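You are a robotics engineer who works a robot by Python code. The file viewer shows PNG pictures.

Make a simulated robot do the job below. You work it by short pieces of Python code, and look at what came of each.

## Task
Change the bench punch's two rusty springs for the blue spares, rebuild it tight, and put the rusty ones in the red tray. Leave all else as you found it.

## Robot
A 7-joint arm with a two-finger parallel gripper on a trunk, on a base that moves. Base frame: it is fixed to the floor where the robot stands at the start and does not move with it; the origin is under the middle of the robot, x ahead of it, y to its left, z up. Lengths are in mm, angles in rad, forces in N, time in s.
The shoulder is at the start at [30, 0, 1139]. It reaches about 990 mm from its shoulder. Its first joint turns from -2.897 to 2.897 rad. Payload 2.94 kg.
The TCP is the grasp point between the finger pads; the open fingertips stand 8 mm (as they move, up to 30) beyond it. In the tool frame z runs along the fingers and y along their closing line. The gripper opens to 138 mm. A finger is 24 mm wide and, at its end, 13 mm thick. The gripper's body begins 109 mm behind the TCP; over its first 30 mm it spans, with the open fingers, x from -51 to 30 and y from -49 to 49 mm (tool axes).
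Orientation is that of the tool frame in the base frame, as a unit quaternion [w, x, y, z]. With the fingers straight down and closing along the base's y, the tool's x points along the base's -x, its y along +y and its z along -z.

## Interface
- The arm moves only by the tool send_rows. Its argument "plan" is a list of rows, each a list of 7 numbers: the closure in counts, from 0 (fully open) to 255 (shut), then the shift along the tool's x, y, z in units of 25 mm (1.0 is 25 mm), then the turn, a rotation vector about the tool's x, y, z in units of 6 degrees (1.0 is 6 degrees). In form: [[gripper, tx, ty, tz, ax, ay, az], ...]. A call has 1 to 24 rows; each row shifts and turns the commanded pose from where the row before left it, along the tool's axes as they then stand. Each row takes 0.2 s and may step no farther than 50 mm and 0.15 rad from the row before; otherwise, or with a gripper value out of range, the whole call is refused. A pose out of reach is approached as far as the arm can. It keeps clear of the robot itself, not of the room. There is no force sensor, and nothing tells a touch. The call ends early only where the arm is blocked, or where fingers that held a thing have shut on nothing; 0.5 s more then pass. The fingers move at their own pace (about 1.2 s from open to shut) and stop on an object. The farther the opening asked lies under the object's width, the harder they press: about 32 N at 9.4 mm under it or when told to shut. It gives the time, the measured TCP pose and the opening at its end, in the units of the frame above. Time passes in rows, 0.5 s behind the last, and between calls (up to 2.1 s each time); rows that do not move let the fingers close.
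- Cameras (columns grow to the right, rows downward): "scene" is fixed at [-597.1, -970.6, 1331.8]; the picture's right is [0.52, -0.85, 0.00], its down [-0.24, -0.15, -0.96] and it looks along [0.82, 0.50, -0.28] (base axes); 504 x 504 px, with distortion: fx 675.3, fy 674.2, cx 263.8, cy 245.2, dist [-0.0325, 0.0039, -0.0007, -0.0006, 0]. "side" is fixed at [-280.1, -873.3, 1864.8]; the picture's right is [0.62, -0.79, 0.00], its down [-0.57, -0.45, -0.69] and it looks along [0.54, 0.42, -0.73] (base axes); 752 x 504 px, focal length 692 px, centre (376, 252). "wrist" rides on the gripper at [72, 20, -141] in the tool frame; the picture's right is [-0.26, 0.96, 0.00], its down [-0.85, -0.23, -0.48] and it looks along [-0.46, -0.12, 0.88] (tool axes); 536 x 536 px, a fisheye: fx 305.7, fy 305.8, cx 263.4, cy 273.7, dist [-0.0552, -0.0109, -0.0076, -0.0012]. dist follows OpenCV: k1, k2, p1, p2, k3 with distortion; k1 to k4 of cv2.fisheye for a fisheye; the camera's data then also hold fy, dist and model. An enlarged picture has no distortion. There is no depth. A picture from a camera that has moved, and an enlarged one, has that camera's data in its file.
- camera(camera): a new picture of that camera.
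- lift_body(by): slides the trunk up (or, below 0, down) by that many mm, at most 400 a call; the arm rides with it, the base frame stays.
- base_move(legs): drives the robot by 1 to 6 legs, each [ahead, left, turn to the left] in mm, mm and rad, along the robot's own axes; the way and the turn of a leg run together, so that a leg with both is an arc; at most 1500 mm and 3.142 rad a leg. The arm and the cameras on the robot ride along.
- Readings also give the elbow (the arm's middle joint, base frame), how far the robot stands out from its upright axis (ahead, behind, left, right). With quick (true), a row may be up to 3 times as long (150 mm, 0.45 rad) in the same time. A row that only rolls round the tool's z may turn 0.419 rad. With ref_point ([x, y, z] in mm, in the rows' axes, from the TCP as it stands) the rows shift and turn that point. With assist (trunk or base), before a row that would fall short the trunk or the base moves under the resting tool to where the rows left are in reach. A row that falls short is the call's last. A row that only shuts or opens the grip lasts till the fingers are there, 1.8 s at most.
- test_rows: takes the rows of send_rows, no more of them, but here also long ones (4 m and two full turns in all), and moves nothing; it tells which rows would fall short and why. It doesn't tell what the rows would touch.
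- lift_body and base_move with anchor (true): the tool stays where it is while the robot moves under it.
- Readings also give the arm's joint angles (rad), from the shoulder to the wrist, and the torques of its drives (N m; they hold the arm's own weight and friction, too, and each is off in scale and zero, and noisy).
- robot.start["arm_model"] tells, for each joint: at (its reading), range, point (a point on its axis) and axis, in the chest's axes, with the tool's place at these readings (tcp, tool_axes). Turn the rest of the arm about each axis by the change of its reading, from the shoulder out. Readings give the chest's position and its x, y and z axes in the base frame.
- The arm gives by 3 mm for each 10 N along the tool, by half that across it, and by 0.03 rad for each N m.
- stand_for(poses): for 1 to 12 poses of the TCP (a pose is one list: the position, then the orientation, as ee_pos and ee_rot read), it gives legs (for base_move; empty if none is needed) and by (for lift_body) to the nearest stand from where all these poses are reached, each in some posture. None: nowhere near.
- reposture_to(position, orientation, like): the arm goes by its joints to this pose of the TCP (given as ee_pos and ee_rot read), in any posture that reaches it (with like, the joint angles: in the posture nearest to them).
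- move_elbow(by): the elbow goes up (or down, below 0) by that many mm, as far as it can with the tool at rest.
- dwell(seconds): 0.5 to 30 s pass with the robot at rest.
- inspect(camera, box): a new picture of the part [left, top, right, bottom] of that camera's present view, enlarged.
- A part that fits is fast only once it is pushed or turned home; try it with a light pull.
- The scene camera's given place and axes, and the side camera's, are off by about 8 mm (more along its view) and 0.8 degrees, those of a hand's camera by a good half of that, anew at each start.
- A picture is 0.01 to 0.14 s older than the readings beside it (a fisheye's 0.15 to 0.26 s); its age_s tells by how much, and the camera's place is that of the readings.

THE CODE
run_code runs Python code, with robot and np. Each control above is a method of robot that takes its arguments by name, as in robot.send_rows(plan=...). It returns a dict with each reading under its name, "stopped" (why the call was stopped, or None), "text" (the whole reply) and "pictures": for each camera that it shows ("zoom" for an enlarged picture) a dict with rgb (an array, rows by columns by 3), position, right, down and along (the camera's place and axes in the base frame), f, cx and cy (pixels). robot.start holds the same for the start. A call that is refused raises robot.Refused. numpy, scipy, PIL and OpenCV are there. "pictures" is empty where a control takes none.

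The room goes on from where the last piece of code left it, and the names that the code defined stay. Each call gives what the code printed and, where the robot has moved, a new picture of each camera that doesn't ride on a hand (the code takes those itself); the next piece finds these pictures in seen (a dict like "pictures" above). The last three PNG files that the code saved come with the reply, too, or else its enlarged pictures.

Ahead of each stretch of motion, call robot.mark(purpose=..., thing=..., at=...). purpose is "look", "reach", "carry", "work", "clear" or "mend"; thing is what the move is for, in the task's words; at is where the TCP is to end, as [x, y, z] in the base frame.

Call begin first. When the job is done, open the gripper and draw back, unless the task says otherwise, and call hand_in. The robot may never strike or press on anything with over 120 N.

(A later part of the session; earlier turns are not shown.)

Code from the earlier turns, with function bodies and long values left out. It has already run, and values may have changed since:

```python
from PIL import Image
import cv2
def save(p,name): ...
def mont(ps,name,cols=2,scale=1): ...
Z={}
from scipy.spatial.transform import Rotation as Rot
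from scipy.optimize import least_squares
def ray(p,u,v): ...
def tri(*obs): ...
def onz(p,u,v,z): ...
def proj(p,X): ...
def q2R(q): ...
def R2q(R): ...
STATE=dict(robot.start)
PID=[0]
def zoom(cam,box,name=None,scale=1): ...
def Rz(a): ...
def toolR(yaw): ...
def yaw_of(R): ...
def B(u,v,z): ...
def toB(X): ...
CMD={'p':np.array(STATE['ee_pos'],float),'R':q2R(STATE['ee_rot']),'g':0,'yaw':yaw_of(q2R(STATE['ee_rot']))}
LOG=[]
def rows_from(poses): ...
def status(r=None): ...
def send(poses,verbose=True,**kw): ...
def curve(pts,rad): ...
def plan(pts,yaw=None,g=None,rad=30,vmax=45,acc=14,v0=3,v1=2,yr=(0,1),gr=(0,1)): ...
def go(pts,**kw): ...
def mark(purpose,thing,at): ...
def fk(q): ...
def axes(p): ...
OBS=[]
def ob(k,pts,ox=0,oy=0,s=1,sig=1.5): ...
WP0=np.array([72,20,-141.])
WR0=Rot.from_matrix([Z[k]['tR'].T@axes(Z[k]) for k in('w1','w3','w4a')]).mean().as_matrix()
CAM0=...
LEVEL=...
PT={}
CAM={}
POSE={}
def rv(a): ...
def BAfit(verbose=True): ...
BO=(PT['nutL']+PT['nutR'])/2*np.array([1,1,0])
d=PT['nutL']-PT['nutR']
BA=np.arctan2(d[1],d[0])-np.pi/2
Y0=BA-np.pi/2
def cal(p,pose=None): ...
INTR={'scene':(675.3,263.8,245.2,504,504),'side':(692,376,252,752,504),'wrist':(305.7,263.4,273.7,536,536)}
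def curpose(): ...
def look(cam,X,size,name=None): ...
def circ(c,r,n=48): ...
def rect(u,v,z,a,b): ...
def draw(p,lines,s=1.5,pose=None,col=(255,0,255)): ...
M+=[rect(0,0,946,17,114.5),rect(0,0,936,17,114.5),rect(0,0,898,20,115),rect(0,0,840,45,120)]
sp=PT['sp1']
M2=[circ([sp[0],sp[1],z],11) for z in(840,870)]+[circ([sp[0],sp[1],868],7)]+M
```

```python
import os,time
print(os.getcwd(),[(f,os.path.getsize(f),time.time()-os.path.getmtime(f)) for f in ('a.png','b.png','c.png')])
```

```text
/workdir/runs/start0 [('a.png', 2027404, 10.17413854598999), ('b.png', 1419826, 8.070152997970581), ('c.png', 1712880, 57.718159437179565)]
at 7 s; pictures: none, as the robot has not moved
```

View /workdir/runs/start0/a.png

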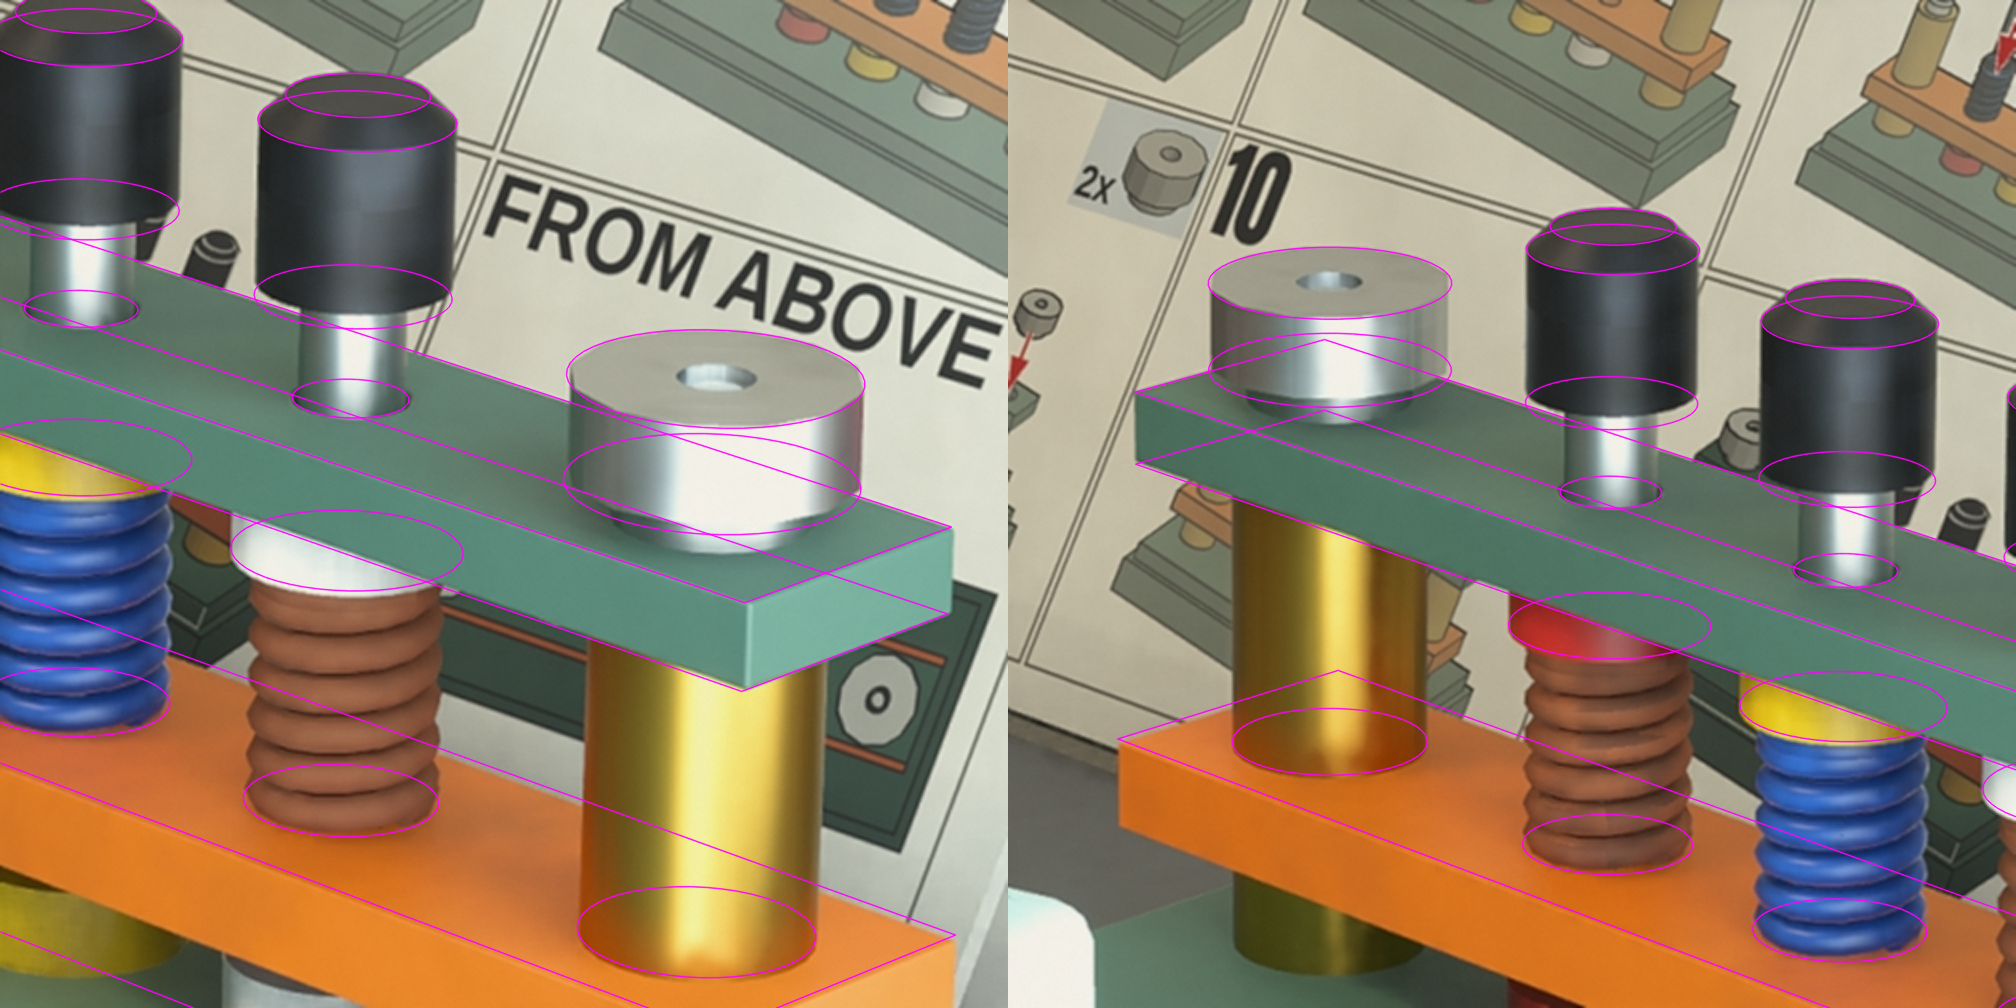

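View /workdir/runs/start0/b.png

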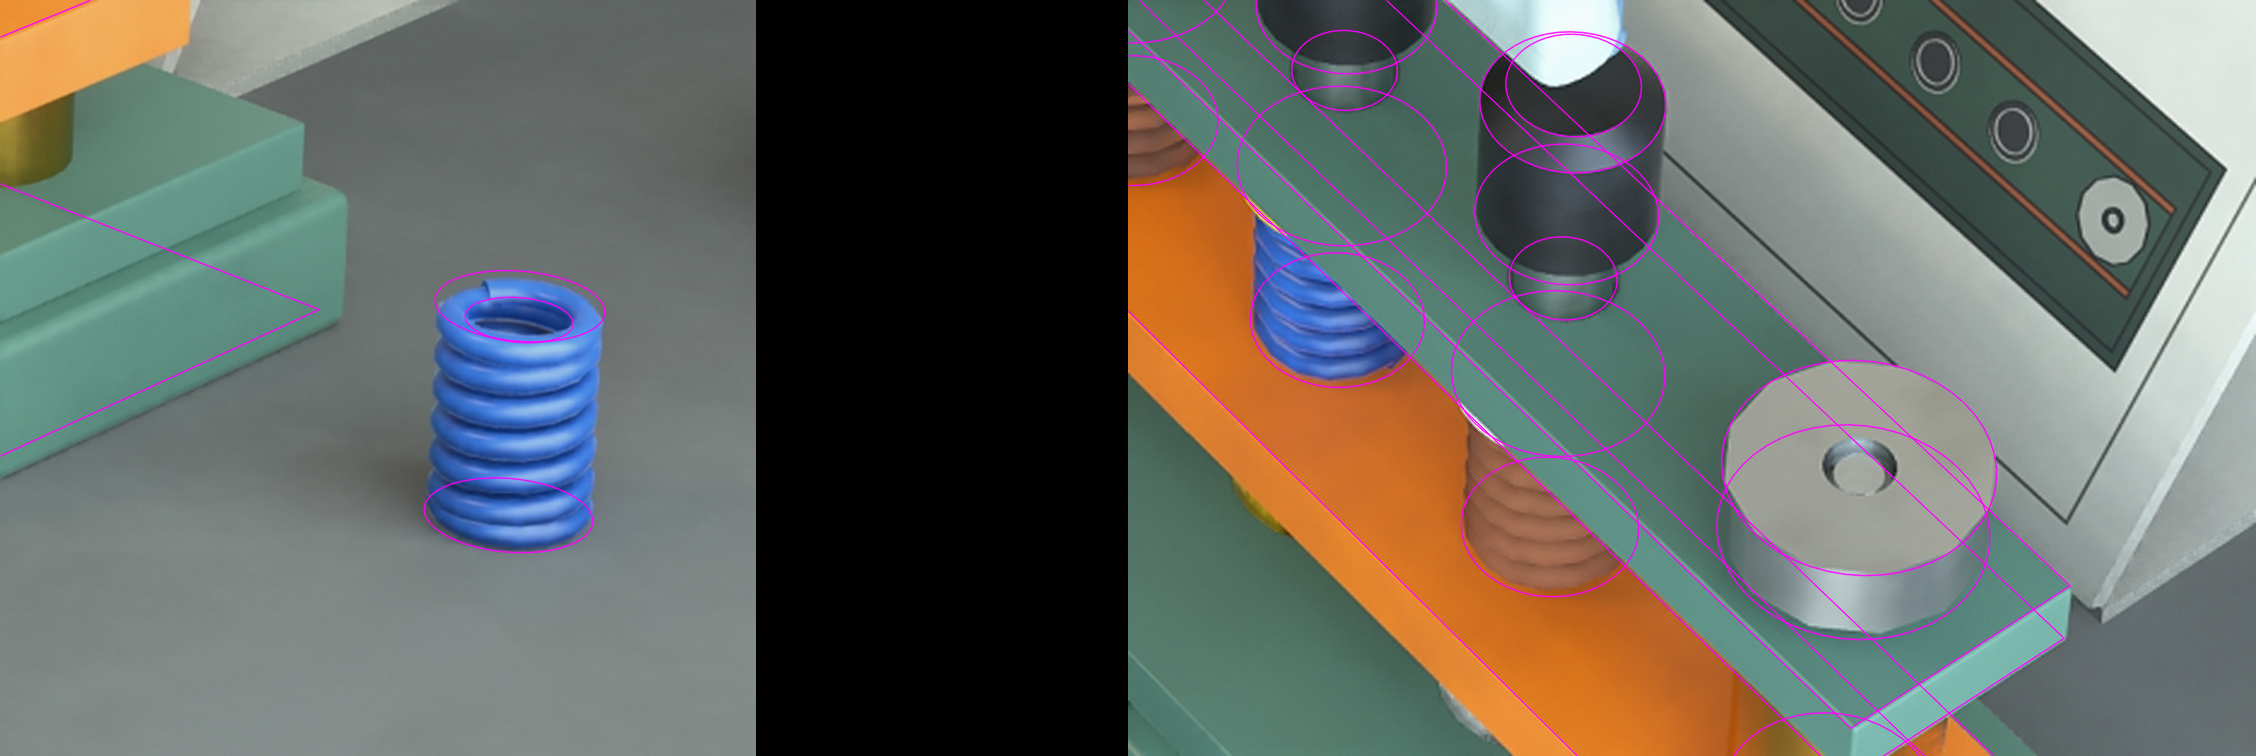

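```python
_mont=mont
def mont(ps,name,cols=2,scale=1):
    ims=[p['rgb'] if isinstance(p,dict) else p for p in ps]
    rows=[]
    for i in range(0,len(ims),cols):
        rr=ims[i:i+cols];h=max(x.shape[0] for x in rr)
        rows.append(np.hstack([np.pad(x,((0,h-x.shape[0]),(0,0),(0,0))) for x in rr]))
    w=max(x.shape[1] for x in rows); M=np.vstack([np.pad(x,((0,0),(0,w-x.shape[1]),(0,0))) for x in rows])
    scale=min(scale,1950/max(M.shape[:2])); im=Image.fromarray(M)
    if scale!=1: im=im.resize((int(im.width*scale),int(im.height*scale)),Image.LANCZOS)
    im.save(name)
def screws(p,pose):
    tp,tR=pose; q=cal(p); out=[]
    for sgn in(1,-1):
      for n in('T1','T2','T3','T4'):
        Xt=PT[n]*np.array([sgn,sgn,1]); X=tp+tR@Xt; vd=q['position']-X; D=np.linalg.norm(vd)
        c=(tR@np.array([0,-sgn,0]))@vd/D
        if c<0.22: continue
        uv=proj(q,X); k=q['f']/D; h=int(4.5*k); x0,y0=int(uv[0])-h,int(uv[1])-h
        if x0<0 or y0<0 or x0+2*h>=p['rgb'].shape[1] or y0+2*h>=p['rgb'].shape[0]: continue
        G=p['rgb'][y0:y0+2*h,x0:x0+2*h,1].astype(np.float32)
        bh=cv2.morphologyEx(G,cv2.MORPH_CLOSE,cv2.getStructuringElement(cv2.MORPH_ELLIPSE,(int(5*k)|1,)*2),borderType=cv2.BORDER_REPLICATE)
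        m=((bh-G)>0.28*bh).astype(np.uint8)
        m=cv2.morphologyEx(m,cv2.MORPH_CLOSE,np.ones((3,3),np.uint8))
        best=None
        for cc in cv2.findContours(m,cv2.RETR_EXTERNAL,cv2.CHAIN_APPROX_NONE)[0]:
            mo=cv2.moments(cv2.convexHull(cc)); a=mo['m00']/(np.pi*(2.1*k)**2*c)
            if 0.5<a<1.7:
                e=np.array([x0+mo['m10']/mo['m00'],y0+mo['m01']/mo['m00']])
                if best is None or np.linalg.norm(e-uv)<np.linalg.norm(best-uv): best=e
        if best is not None: out.append((q,Xt,best,k,n if sgn==1 else None))
    return out
def measure(verbose=True):
    tp,tR=np.array(STATE['ee_pos'],float),q2R(STATE['ee_rot']); obs=[]
    pw=robot.camera(camera='wrist')['pictures']['wrist']; R2=Rot.from_matrix(axes(pw)@WR0.T).as_matrix()
    tR=Rot.from_matrix([tR,R2]).mean().as_matrix()
    for cam in('scene','side'): obs+=screws(look(cam,tp+tR@np.array([0,0,-144]),135),(tp,tR))
    def res(x):
        R=tR@rv(x[3:]/1000); r=[]
        for q,Xt,e,k,n in obs: r+=list((proj(q,tp+x[:3]+R@Xt)-e)/k/0.12)
        return np.array(r+list(x[:3]/.8)+list(x[3:]/1.5))
    s=least_squares(res,np.zeros(6),loss='soft_l1',f_scale=2); P=(tp+s.x[:3],tR@rv(s.x[3:]/1000)); POSE[PID[0]]=P
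    if verbose: print('  seen',len(obs),'rms %.2f'%np.sqrt(np.mean(res(s.x)**2)),'B',toB(P[0]),'vs cmd',(P[0]-CMD['p'])@Rz(BA),'vs read',s.x[:3]@Rz(BA),'rot vs cmd (deg, bench)',np.degrees(Rot.from_matrix(P[1]@CMD['R'].T).as_rotvec())@Rz(BA))
    return P
bapose=POSE[2]; print(toB(bapose[0]),np.degrees(Rot.from_matrix(bapose[1]@CMD['R'].T).as_rotvec())@Rz(BA)); P=measure()
CMD['p']=(P[0]+bapose[0])/2
def view(X,size=70,lines=(),name='a.png'):
    ims=[]
    for cam in('wrist','scene','side'):
        p=look(cam,X,size,'v'+cam); im=draw(p,lines,1.2)
        if cam=='side': im=im[:,150:-150]
        ims.append(im)
    mont(ims,name,cols=3)
mark('reach','cap of the white punch',B(0,-42,991))
go([B(0,-42,1040),B(0,-42,991)],yaw=Y0,vmax=22)
measure()
view(B(0,-42,972),lines=[circ(B(0,-42,981.5),8),circ(B(0,-42,978.5),11)])
```

```text
[  -6.02  -69.55 1073.47] [ 0.24  0.12 -0.07]
  seen 8 rms 0.33 B [  -5.97  -69.65 1073.47] vs cmd [ 1.19 -1.5  -1.53] vs read [-0.06 -0.31  0.37] rot vs cmd (deg, bench) [ 0.19  0.08 -0.03]
t 8.8 B [ -0.5  -41.54 991.9 ] err [-0.5   0.46  0.9 ] yaw-Y0 0.02 tilt [ 0.09 -0.07] w 44.3 g 172 stop None
   q [2.065, -0.583, 1.531, 2.337, 0.726, 0.969, 0.808] tau [-1.44, 6.98, -3.24, -5.22, -0.04, 0.08, -0.13] chest [23.8, -352.7, 1137.8]
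  seen 8 rms 0.57 B [  1.23 -41.1  991.  ] vs cmd [1.23 0.9  0.  ] vs read [ 1.73  0.43 -0.9 ] rot vs cmd (deg, bench) [-0.16 -0.11  0.18]
at 9 s; pictures: scene, side, a.png
```

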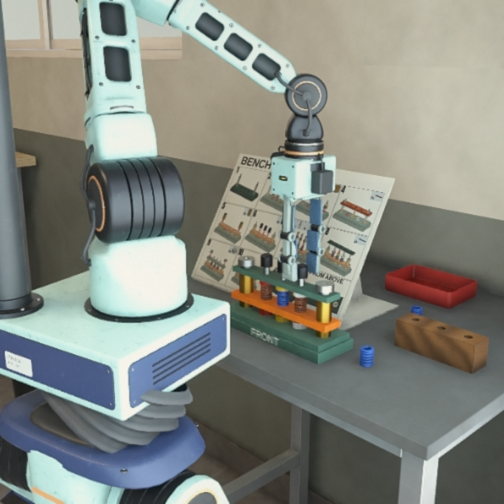

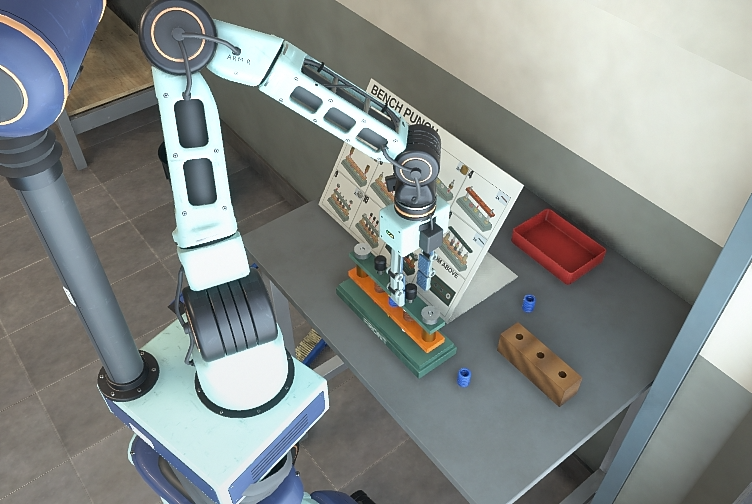

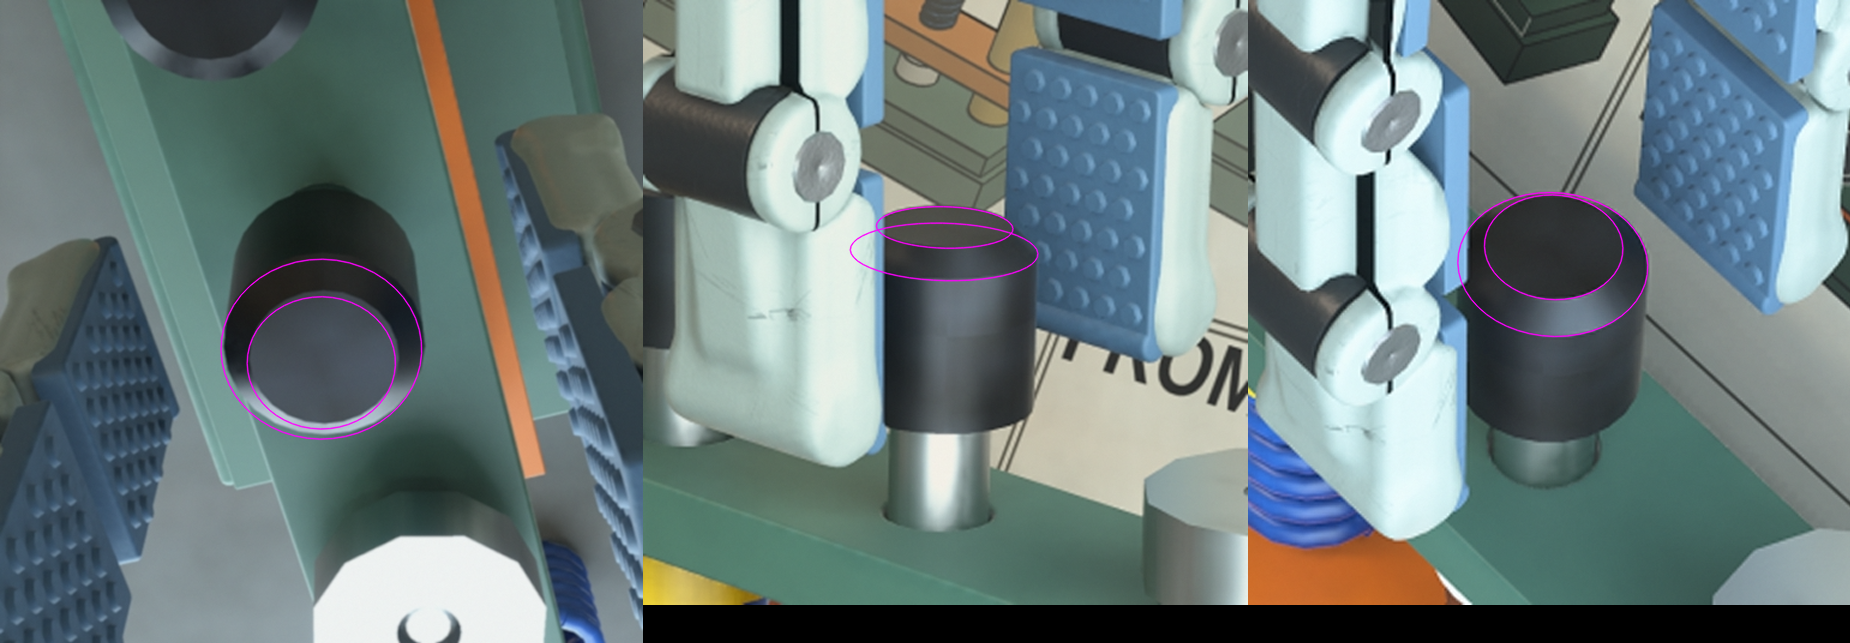

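```python
from scipy.ndimage import map_coordinates, gaussian_filter
SH={'cap':dict(prof=[(11,0),(11,19),(8,22)]),
    'nut':dict(prof=[(11,0),(11,5),(15.7,5),(15.7,16)],rings=[(0,0,16,4.3)]),
    'spring':dict(prof=[(10.7,1),(10.7,28.5)],rings=[(0,0,28.5,6.8)],w=.5),
    'sleeve':dict(prof=[(13,0),(13,38)]),
    'punch':dict(prof=[(6,-30),(6,0),(13,0),(13,8),(6,8),(6,45)]),
    'bar':dict(box=(17,115,10),rings=[(0,v,10,6.5) for v in(-42,0,42)]),
    'orange':dict(box=(20,115,12)),
    'block':dict(box=(22,75,49.5),rings=[(0,v,49.5,7) for v in(-50,0,50)])}
W={}
def put(n,sh,u,v,z,rot=(0,0,0)): W[n]=dict(sh=sh,p=B(u,v,z),R=Rz(BA)@rv(np.radians(rot)),held=None)
for n,v in(('W',-42),('Y',0),('R',42)):
    put('cap'+n,'cap',0,v,959.5); put('pun'+n,'punch',0,v,927.6); put('spr'+n,'spring',0,v,898)
for n,v in(('R',-95),('L',95)): put('nut'+n,'nut',0,v,946); put('slv'+n,'sleeve',0,v,898)
put('bar','bar',0,0,936); put('orange','orange',0,0,886); put('block','block',130.3,-240.1,840,(0,0,-.18))
put('sp1','spring',13,-177.5,840); put('sp2','spring',224.3,-130.8,840)
def wpose(n,pose=None):
    o=W[n]
    if o['held'] is None: return o['p'],o['R']
    tp,tR=pose or curpose(); return tp+tR@o['held'][0],tR@o['held'][1]
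def hold(n,centre=True):
    tp,tR=curpose(); o=W[n]; t=tR.T@(o['p']-tp)
    if centre: t[1]=0
    o['held']=(t,tR.T@o['R'])
def drop(n): W[n]['p'],W[n]['R']=wpose(n); W[n]['held']=None
def tipz(w): return 29.6-(68.6-np.sqrt(68.6**2-((w-38)/2)**2))
def edges_local(sh,cl,step=1.0):
    S=SH[sh];P=[];T=[]
    def line(a,b,st=step):
        a,b=np.array(a,float),np.array(b,float);L=np.linalg.norm(b-a);n=max(1,int(L/st))
        P.append(a+np.outer((np.arange(n)+.5)/n,b-a));T.append(np.tile((b-a)/L,(n,1)))
    def ring(x,y,z,r):
        t=np.linspace(0,2*np.pi,max(16,int(2*np.pi*r/step)),endpoint=False)
        P.append(np.stack([x+r*np.cos(t),y+r*np.sin(t),z+0*t],1));T.append(np.stack([-np.sin(t),np.cos(t),0*t],1))
    if 'prof' in S:
        pr=S['prof'];az=np.arctan2(cl[1],cl[0]);D=np.hypot(cl[0],cl[1])
        for r,z in pr: ring(0,0,z,r)
        for (r0,z0),(r1,z1) in zip(pr,pr[1:]):
            if r0==r1 and D>r0*1.2:
                for sg in(1,-1):
                    a=az+sg*np.arccos(r0/D); line([r0*np.cos(a),r0*np.sin(a),z0],[r0*np.cos(a),r0*np.sin(a),z1])
    if 'box' in S:
        a,b,h=S['box'];cs=[(a,b),(a,-b),(-a,-b),(-a,b)]
        for i in range(4):
            for z in(0,h): line(cs[i]+(z,),cs[(i+1)%4]+(z,),step*(2 if i%2==0 else 1))
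            line(cs[i]+(0,),cs[i]+(h,))
    for rg in S.get('rings',[]): ring(*rg)
    return np.vstack(P),np.vstack(T)
def visible(X,cp,pose):
    d=cp-X;D=np.linalg.norm(d,axis=1);d/=D[:,None]
    ts=np.r_[np.arange(.7,20,.8),np.arange(20,260,2.5)]
    Q=X[:,None]+d[:,None]*np.minimum(ts[None],D[:,None])[...,None];hid=np.zeros(len(X),bool)
    for n in W:
        p,R=wpose(n,pose);S=SH[W[n]['sh']];L=(Q-p)@R
        if 'prof' in S:
            pr=np.array(S['prof']);zz=pr[:,1]+np.arange(len(pr))*1e-6
            ins=np.hypot(L[...,0],L[...,1])<np.minimum(np.interp(L[...,2]+.1,zz,pr[:,0],0,0),np.interp(L[...,2]-.1,zz,pr[:,0],0,0))-.15
        else:
            a,b,h=S['box'];ins=(abs(L[...,0])<a-.1)&(abs(L[...,1])<b-.1)&(L[...,2]>.1)&(L[...,2]<h-.1)
        hid|=ins.any(1)
    L=(Q-pose[0])@pose[1];w=STATE['gripper_width'];tz=tipz(w);ay=abs(L[...,1])-w/2;ax=abs(L[...,0]);z=L[...,2]
    hid|=((ax<13)&(ay>-1)&(ay<15)&(z<tz+1)&(z>-110)).any(1)
    hid|=((ax<15)&(ay>1)&(ay<22)&(z<tz-25)&(z>-110)).any(1)
    hid|=((L[...,0]<31)&(L[...,0]>-52)&(abs(L[...,1])<50)&(z<-107)).any(1)
    return ~hid
def samples(p,names,pose,step=1.0):
    q=cal(p,pose);out=[]
    for n in names:
        op,oR=wpose(n,pose);P,T=edges_local(W[n]['sh'],oR.T@(q['position']-op),step)
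        X=op+P@oR.T;uv=proj(q,X);H,Wd=p['rgb'].shape[:2]
        m=(uv[:,0]>4)&(uv[:,0]<Wd-5)&(uv[:,1]>4)&(uv[:,1]<H-5)
        if m.any():
            m[m]=visible(X[m],q['position'],pose)
            if m.any(): out.append((n,P[m],T[m]))
    return out
def overlay(p,s=1.2,names=None):
    pose=POSE.get(p['pid'],curpose());q=cal(p,pose);im=cv2.resize(p['rgb'],None,fx=s,fy=s,interpolation=cv2.INTER_CUBIC)
    for n,P,T in samples(p,names or list(W),pose):
        op,oR=wpose(n,pose)
        for uv in (proj(q,op+P@oR.T)+.5)*s-.5: cv2.circle(im,tuple(np.round(uv*16).astype(int).tolist()),10,(255,0,255),-1,cv2.LINE_AA,4)
    return im
def fit(pics,free={},fixed=(),ranges=(2,1.2,.7,.5),verbose=True,tool=True,update=True):
    # free: name -> (sigma xyz mm, sigma rot deg), in the part's own axes
    tp0,tR0=np.array(STATE['ee_pos'],float),q2R(STATE['ee_rot']);sobs=[]
    if tool:
        for cam in('scene','side'): sobs+=screws(look(cam,tp0+tR0@np.array([0,0,-144]),135),(tp0,tR0))
    fn=list(free);base={n:(W[n]['held'] or (W[n]['p'],W[n]['R'])) for n in fn}
    sig=np.r_[[.8]*3,[2.]*3,np.concatenate([np.r_[np.ones(3)*free[n][0],np.radians(np.ones(3)*free[n][1])*1000] for n in fn]) if fn else []]+1e-4
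    def setx(x):
        for i,n in enumerate(fn):
            d=x[6+6*i:12+6*i];p,R=base[n];v=(p+R@d[:3],R@rv(d[3:]/1000))
            if W[n]['held'] is None: W[n]['p'],W[n]['R']=v
            else: W[n]['held']=v
        return tp0+x[:3],tR0@rv(x[3:6]/1000)
    x=np.zeros(len(sig));G=[gaussian_filter(np.sqrt(p['rgb'].astype(float)+10),(1,1,0)) for p in pics];E=[]
    def res(x):
        pose=setx(x);r=[x/sig]
        for q,Xt,e,k,n in sobs:
            d=(proj(q,pose[0]+pose[1]@Xt)-e)/k/0.1; r.append(d/np.sqrt(1+(d/3)**2))
        for p,n,P,e,nr,k,wt in E:
            op,oR=wpose(n,pose);d=((proj(cal(p,pose),op+P@oR.T)-e)*nr).sum(1)/k
            r.append(wt*np.sign(d)*np.sqrt(np.log1p((d/c)**2))*c/.4)
        return np.concatenate(r)
    c=1;x=least_squares(res,x,x_scale=sig).x
    for rg in ranges:
        pose=setx(x);E=[];c=rg/3.5
        for p,g in zip(pics,G):
            q=cal(p,pose)
            for n,P,T in samples(p,fn+list(fixed),pose):
                op,oR=wpose(n,pose);X=op+P@oR.T;uv=proj(q,X);t=proj(q,X+.1*T@oR.T)-uv;t/=np.linalg.norm(t,axis=1)[:,None];nr=t[:,::-1]*[1,-1]
                k=q['f']/np.mean((X-q['position'])@q['along']);o=np.arange(-int(rg*k*2)-2,int(rg*k*2)+3)*.5;I=0
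                for dt in(-2,0,2):
                    S=uv[:,None]+dt*t[:,None]+nr[:,None]*o[None,:,None]
                    I=I+np.stack([map_coordinates(g[...,ch],[S[...,1],S[...,0]],order=1,mode='nearest') for ch in range(3)],-1)/3
                D=np.linalg.norm(I[:,2:]-I[:,:-2],axis=-1);oo=o[1:-1]
                pk=np.zeros_like(D,bool);pk[:,1:-1]=(D[:,1:-1]>=D[:,2:])&(D[:,1:-1]>=D[:,:-2])
                sc=D*pk*np.exp(-.5*(oo/(rg*k*.8))**2);j=sc.argmax(1);ii=np.arange(len(j));st=(D*pk)[ii,j];m=st>.12
                j=np.clip(j,1,len(oo)-2);a,b,cc=D[ii,j-1],D[ii,j],D[ii,j+1];off=oo[j]+.5*np.clip(.5*(a-cc)/(a-2*b+cc-1e-9),-1,1)
                if m.any(): E.append((p,n,P[m],(uv+nr*off[:,None])[m],nr[m],k,np.minimum(1,st[m]/.5)*SH[W[n]['sh']].get('w',1)))
        s=least_squares(res,x,x_scale=sig);x=s.x
    pose=setx(x);POSE[PID[0]]=pose;sd=np.sqrt(np.diag(np.linalg.inv(s.jac.T@s.jac)))
    if verbose:
        print('  tool',toB(pose[0]),'vs cmd',(pose[0]-CMD['p'])@Rz(BA),'rot vs cmd',np.degrees(Rot.from_matrix(pose[1]@CMD['R'].T).as_rotvec())@Rz(BA),'screws',len(sobs),'sd',sd[:3])
        for i,n in enumerate(fn):
            op,oR=wpose(n,pose);print('  ',n,toB(op),'rot',np.degrees(Rot.from_matrix(Rz(BA).T@oR).as_rotvec()),'in tool',pose[1].T@(op-pose[0]),'sd',sd[6+6*i:9+6*i])
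    if not update: setx(np.r_[x[:6],np.zeros(len(x)-6)])
    return pose
def three(X,size=80): return [look(c,X,size) for c in('wrist','scene','side')]
def show(pics,name='a.png',s=1.2,ov=True,cols=3):
    ims=[]
    for p in pics:
        im=overlay(p,s) if ov else cv2.resize(p['rgb'],None,fx=s,fy=s,interpolation=cv2.INTER_CUBIC)
        if p['cam']=='side': k=int(110*s); im=im[:,k:-k]
        ims.append(im)
    mont(ims,name,cols=cols)
t0=time.time()
pics=three(B(0,-42,965),90)+three(B(0,-85,955),80)+three(B(0,30,965),90)
fit(pics,free={n:(.5,.01) for n in('capW','capY','capR','nutR')}|{'bar':(.3,.1)})
show(pics[:6]);print(time.time()-t0)
```

```text
tool [  0.86 -41.63 991.03] vs cmd [0.86 0.37 0.03] rot vs cmd [-0.27 -0.02  0.06] screws 8 sd [0.04 0.04 0.07]
   capW [  0.06 -41.94 959.54] rot [-0.  0.  0.] in tool [-0.16 -0.81 31.49] sd [0.04 0.04 0.04]
   capY [  0.17   0.19 959.47] rot [-0. -0.  0.] in tool [41.97 -0.66 31.36] sd [0.06 0.06 0.1 ]
   capR [  0.16  42.25 959.43] rot [-0.  0. -0.] in tool [84.02 -0.63 31.2 ] sd [0.05 0.06 0.06]
   nutR [  0.07 -95.09 946.08] rot [-0. -0. -0.] in tool [-53.25  -0.86  45.2 ] sd [0.05 0.05 0.04]
   bar [  0.21   0.21 936.01] rot [-0.03  0.24 -0.02] in tool [42.09 -0.63 54.82] sd [0.04 0.06 0.05]
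15.568978786468506
at 9 s; pictures: a.png
```

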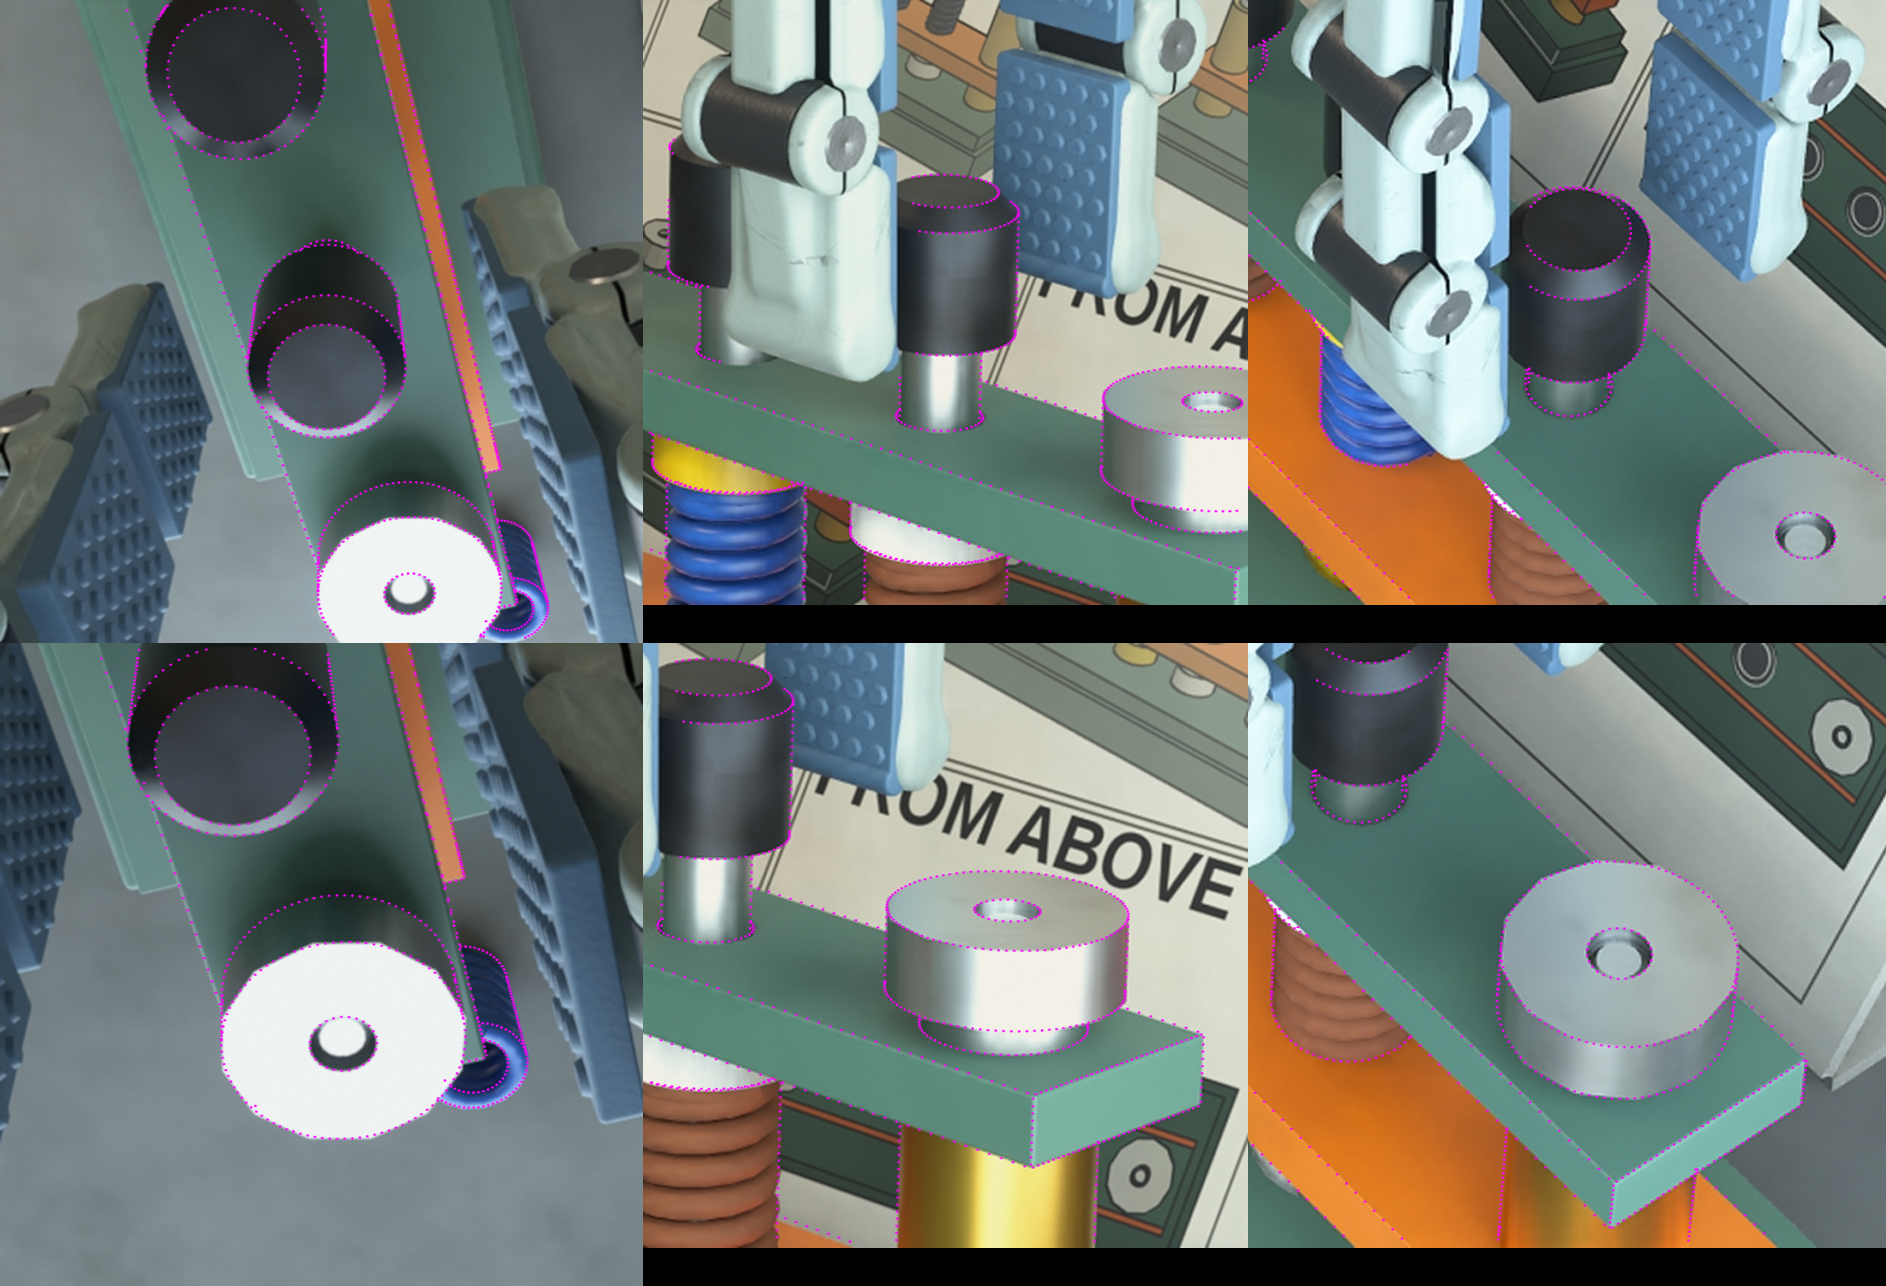

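```python
SH['bar']['box']=(16.8,114.8,10); put('bar','bar',0,0,936)
def gw(w): return int(np.clip(round(255*(1-(w+.6)/138)),0,255))
def dB(u,v,z): return Rz(BA)@np.array([u,v,z],float)
def seq(*segs,verbose=True):
    # segs: ('go',pts,kw) | ('grip',g) | ('poses',list); sent as one flowing call where they fit
    keep=dict(CMD);chunks=[]
    for s in segs:
        if s[0]=='go': ps,y=plan(s[1],**(s[2] if len(s)>2 else {}))
        elif s[0]=='grip': ps,y=[(CMD['p'].copy(),CMD['R'].copy(),s[1])],CMD['yaw']
        else: ps,y=s[1],(s[2] if len(s)>2 else CMD['yaw'])
        if chunks and len(chunks[-1][0])+len(ps)<=24: chunks[-1]=(chunks[-1][0]+ps,y)
        else: chunks.append((ps,y))
        CMD.update(p=ps[-1][0],R=ps[-1][1],g=ps[-1][2],yaw=y)
    CMD.update(keep)
    for ps,y in chunks:
        for i in range(0,len(ps),24):
            r=send(ps[i:i+24],verbose)
            if r['stopped']: raise RuntimeError('stopped')
        CMD['yaw']=y
    return r
def sync(k=1.0):
    CMD['p']=CMD['p']+k*(curpose()[0]-CMD['p'])
sync()
mark('work','cap of the white punch',B(0,-42,1000))
seq(('poses',[(B(0,-42,991),CMD['R'],gw(11))]),('grip',gw(10)),('go',[B(0,-42,1000)],dict(vmax=3)))
measure(); show(three(B(0,-42,965),90))
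```

```text
t 10.8 B [  -1.18  -42.12 1001.5 ] err [-1.18 -0.12  1.5 ] yaw-Y0 0.02 tilt [ 0.09 -0.07] w 22.0 g 235 stop None
   q [2.025, -0.579, 1.48, 2.332, 0.705, 0.995, 0.82] tau [-0.81, 6.53, -3.17, -5.9, -0.05, 0.11, -0.05] chest [23.8, -352.7, 1137.8]
  seen 8 rms 0.41 B [  -0.93  -41.15 1001.19] vs cmd [-0.93  0.85  1.19] vs read [ 0.25  0.96 -0.31] rot vs cmd (deg, bench) [-0.17 -0.16  0.11]
at 11 s; pictures: scene, side, a.png
```

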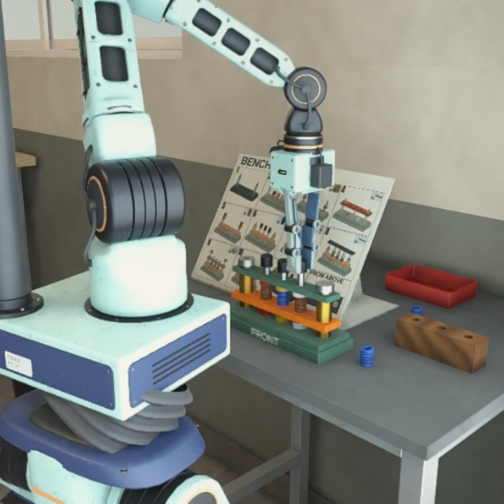

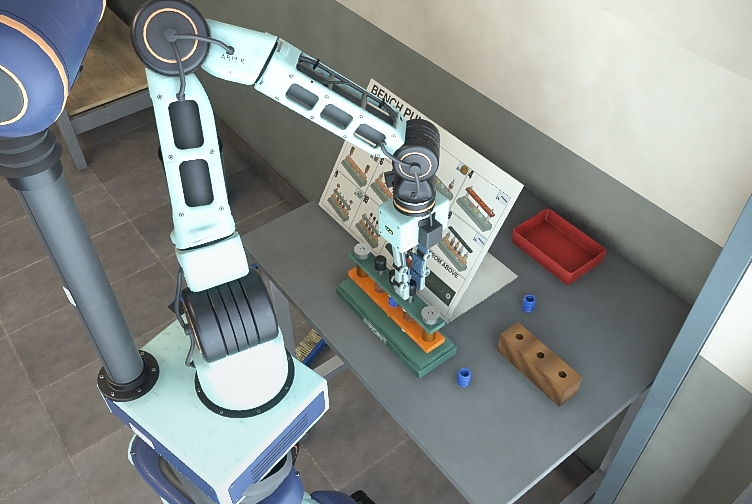

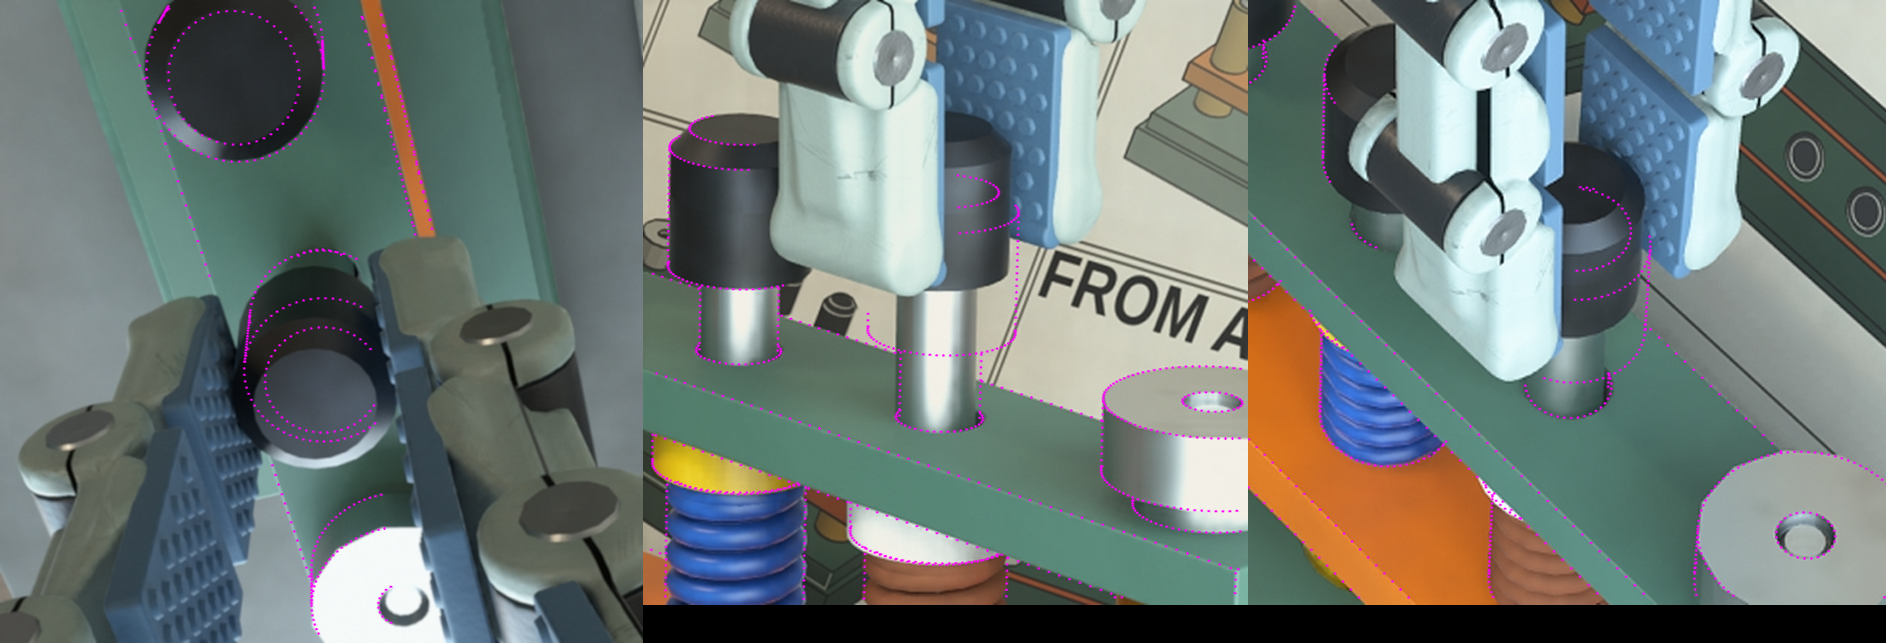

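```python
W['capW']['held']=(np.array([0,0,31.5]),toolR(Y0).T@Rz(BA))
pics=three(B(0,-42,970),90)+[look('wrist',B(0,30,965),90)]
fit(pics,free={'capW':(.7,.5)},fixed=['capY','capR','bar'])
def hist():
    for i,(c,r) in enumerate(LOG):
        pid=i+2
        if pid in POSE and i>=len(LOG)-12: print(pid,'true-cmd',(POSE[pid][0]-c['p'])@Rz(BA),'read-true',(np.array(r['ee_pos'])-POSE[pid][0])@Rz(BA),'rot true-cmd',np.degrees(Rot.from_matrix(POSE[pid][1]@c['R'].T).as_rotvec())@Rz(BA),'rot read-true',np.degrees(Rot.from_matrix(q2R(r['ee_rot'])@POSE[pid][1].T).as_rotvec())@Rz(BA))
hist()
for P in [(-45,-230),(-45,-275),(-45,-320),(-55,245),(20,165),(20,-240),(20,-300),(-55,-170)]:
    print(P,robot.test_rows(plan=rows_from([(B(0,-42,1030),CMD['R'],235),(B(*P,1000),CMD['R'],235),(B(*P,870),CMD['R'],235)]))['text'])
```

```text
tool [  -1.07  -41.56 1001.06] vs cmd [-1.07  0.44  1.06] rot vs cmd [-0.32 -0.08 -0.01] screws 8 sd [0.04 0.03 0.07]
   capW [ -0.89 -40.94 969.45] rot [-0.29  0.1  -0.01] in tool [ 0.8   0.14 31.6 ] sd [0.09 0.09 0.08]
2 true-cmd [ 1.19 -1.5  -1.53] read-true [ 0.06  0.31 -0.37] rot true-cmd [ 0.19  0.08 -0.03] rot read-true [-0.03 -0.06 -0.01]
3 true-cmd [0.86 0.37 0.03] read-true [-1.36  0.09  0.87] rot true-cmd [-0.27 -0.02  0.06] rot read-true [ 0.2  -0.07 -0.04]
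4 true-cmd [-1.07  0.44  1.06] read-true [-0.12 -0.56  0.44] rot true-cmd [-0.32 -0.08 -0.01] rot read-true [ 0.25 -0.01  0.04]
(-45, -230) every row is in reach
(-45, -275) every row is in reach
(-45, -320) every row is in reach
(-55, 245) every row is in reach
(20, 165) every row is in reach
(20, -240) every row is in reach
(20, -300) every row is in reach
(-55, -170) every row is in reach
at 11 s; pictures: scene, side, 114_zoom.png, 115_zoom.png, 116_zoom.png
```

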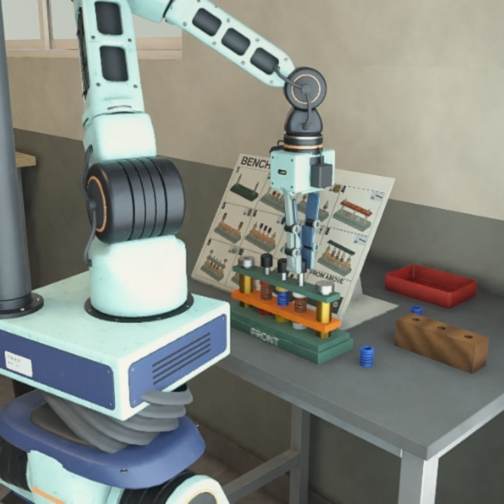

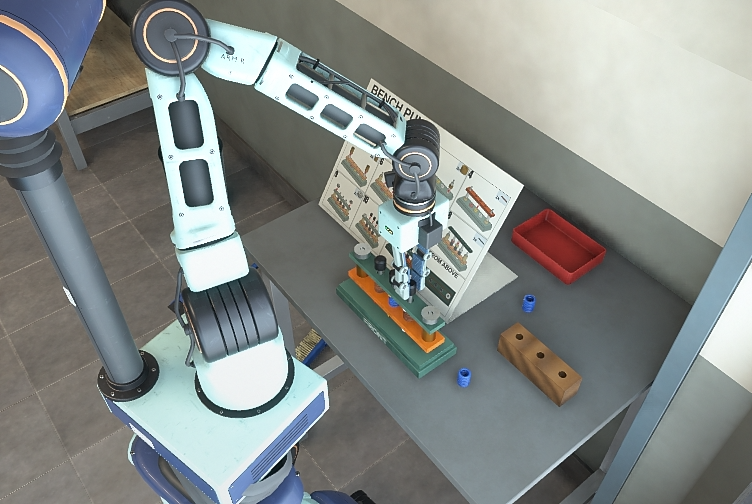

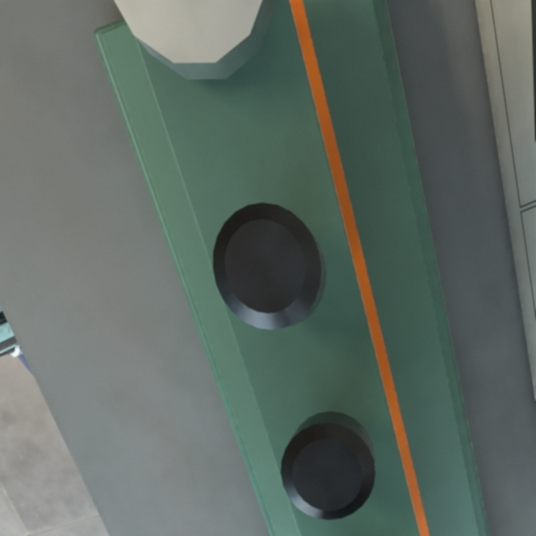

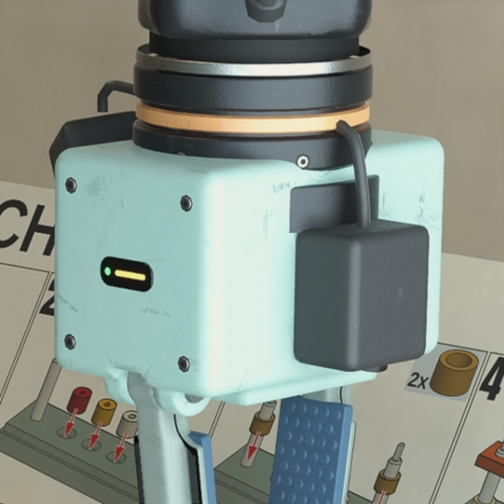

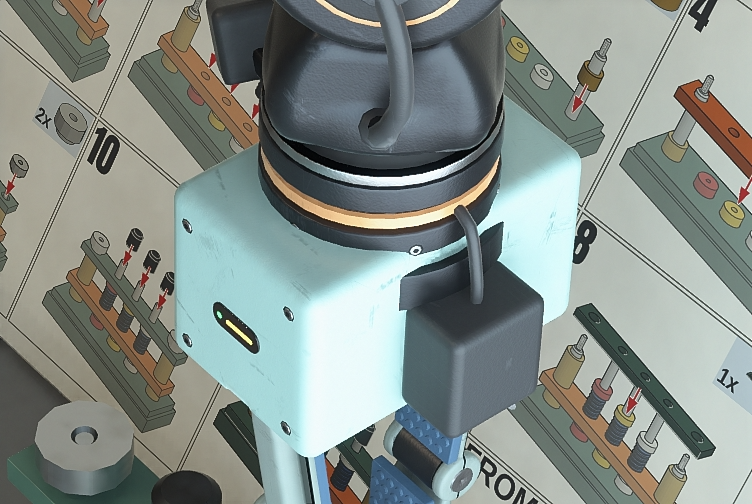

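```python
START={}
_send=send
def send(poses,verbose=True,**kw):
    START[PID[0]+1]=(CMD['p'].copy(),CMD['R'].copy()); return _send(poses,verbose,**kw)
def anchor(): CMD['p']=np.array(STATE['ee_pos'],float)
anchor()
mark('carry','cap of the white punch',B(20,-225,871.4))
go([B(0,-42,1032),B(20,-160,1022),B(20,-225,950),B(20,-225,871.4)],rad=[15,60,45],acc=11)
pics=three(B(20,-225,852),90)+[look('wrist',B(13,-177,860),60)]
fit(pics,free={'capW':(.7,.5)},fixed=['sp1']); hist()
show(pics[:3]+[look('scene',B(0,-42,965),60),look('side',B(0,-42,965),60),pics[3]])
```

```text
t 13.6 B [  18.08 -222.44  871.7 ] err [-1.92  2.56  0.3 ] yaw-Y0 0.27 tilt [ 0.11 -0.23] w 22.0 g 235 stop None
   q [2.859, -1.257, 1.731, 2.189, 1.4, 1.258, -0.042] tau [-0.4, 13.75, -7.06, -1.92, 0.14, 0.06, -0.11] chest [23.8, -352.6, 1137.6]
  tool [  19.3  -223.25  872.07] vs cmd [-0.7   1.75  0.67] rot vs cmd [-0.32 -0.12  0.19] screws 8 sd [0.13 0.09 0.09]
   capW [  19.43 -222.65  840.09] rot [-0.15  0.18  0.19] in tool [ 0.77  0.07 31.98] sd [0.1  0.09 0.15]
2 true-cmd [ 1.19 -1.5  -1.53] read-true [ 0.06  0.31 -0.37] rot true-cmd [ 0.19  0.08 -0.03] rot read-true [-0.03 -0.06 -0.01]
3 true-cmd [0.86 0.37 0.03] read-true [-1.36  0.09  0.87] rot true-cmd [-0.27 -0.02  0.06] rot read-true [ 0.2  -0.07 -0.04]
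4 true-cmd [-1.07  0.44  1.06] read-true [-0.12 -0.56  0.44] rot true-cmd [-0.32 -0.08 -0.01] rot read-true [ 0.25 -0.01  0.04]
5 true-cmd [-0.7   1.75  0.67] read-true [-1.22  0.81 -0.37] rot true-cmd [-0.32 -0.12  0.19] rot read-true [0.09 0.01 0.08]
at 14 s; pictures: scene, side, a.png
```

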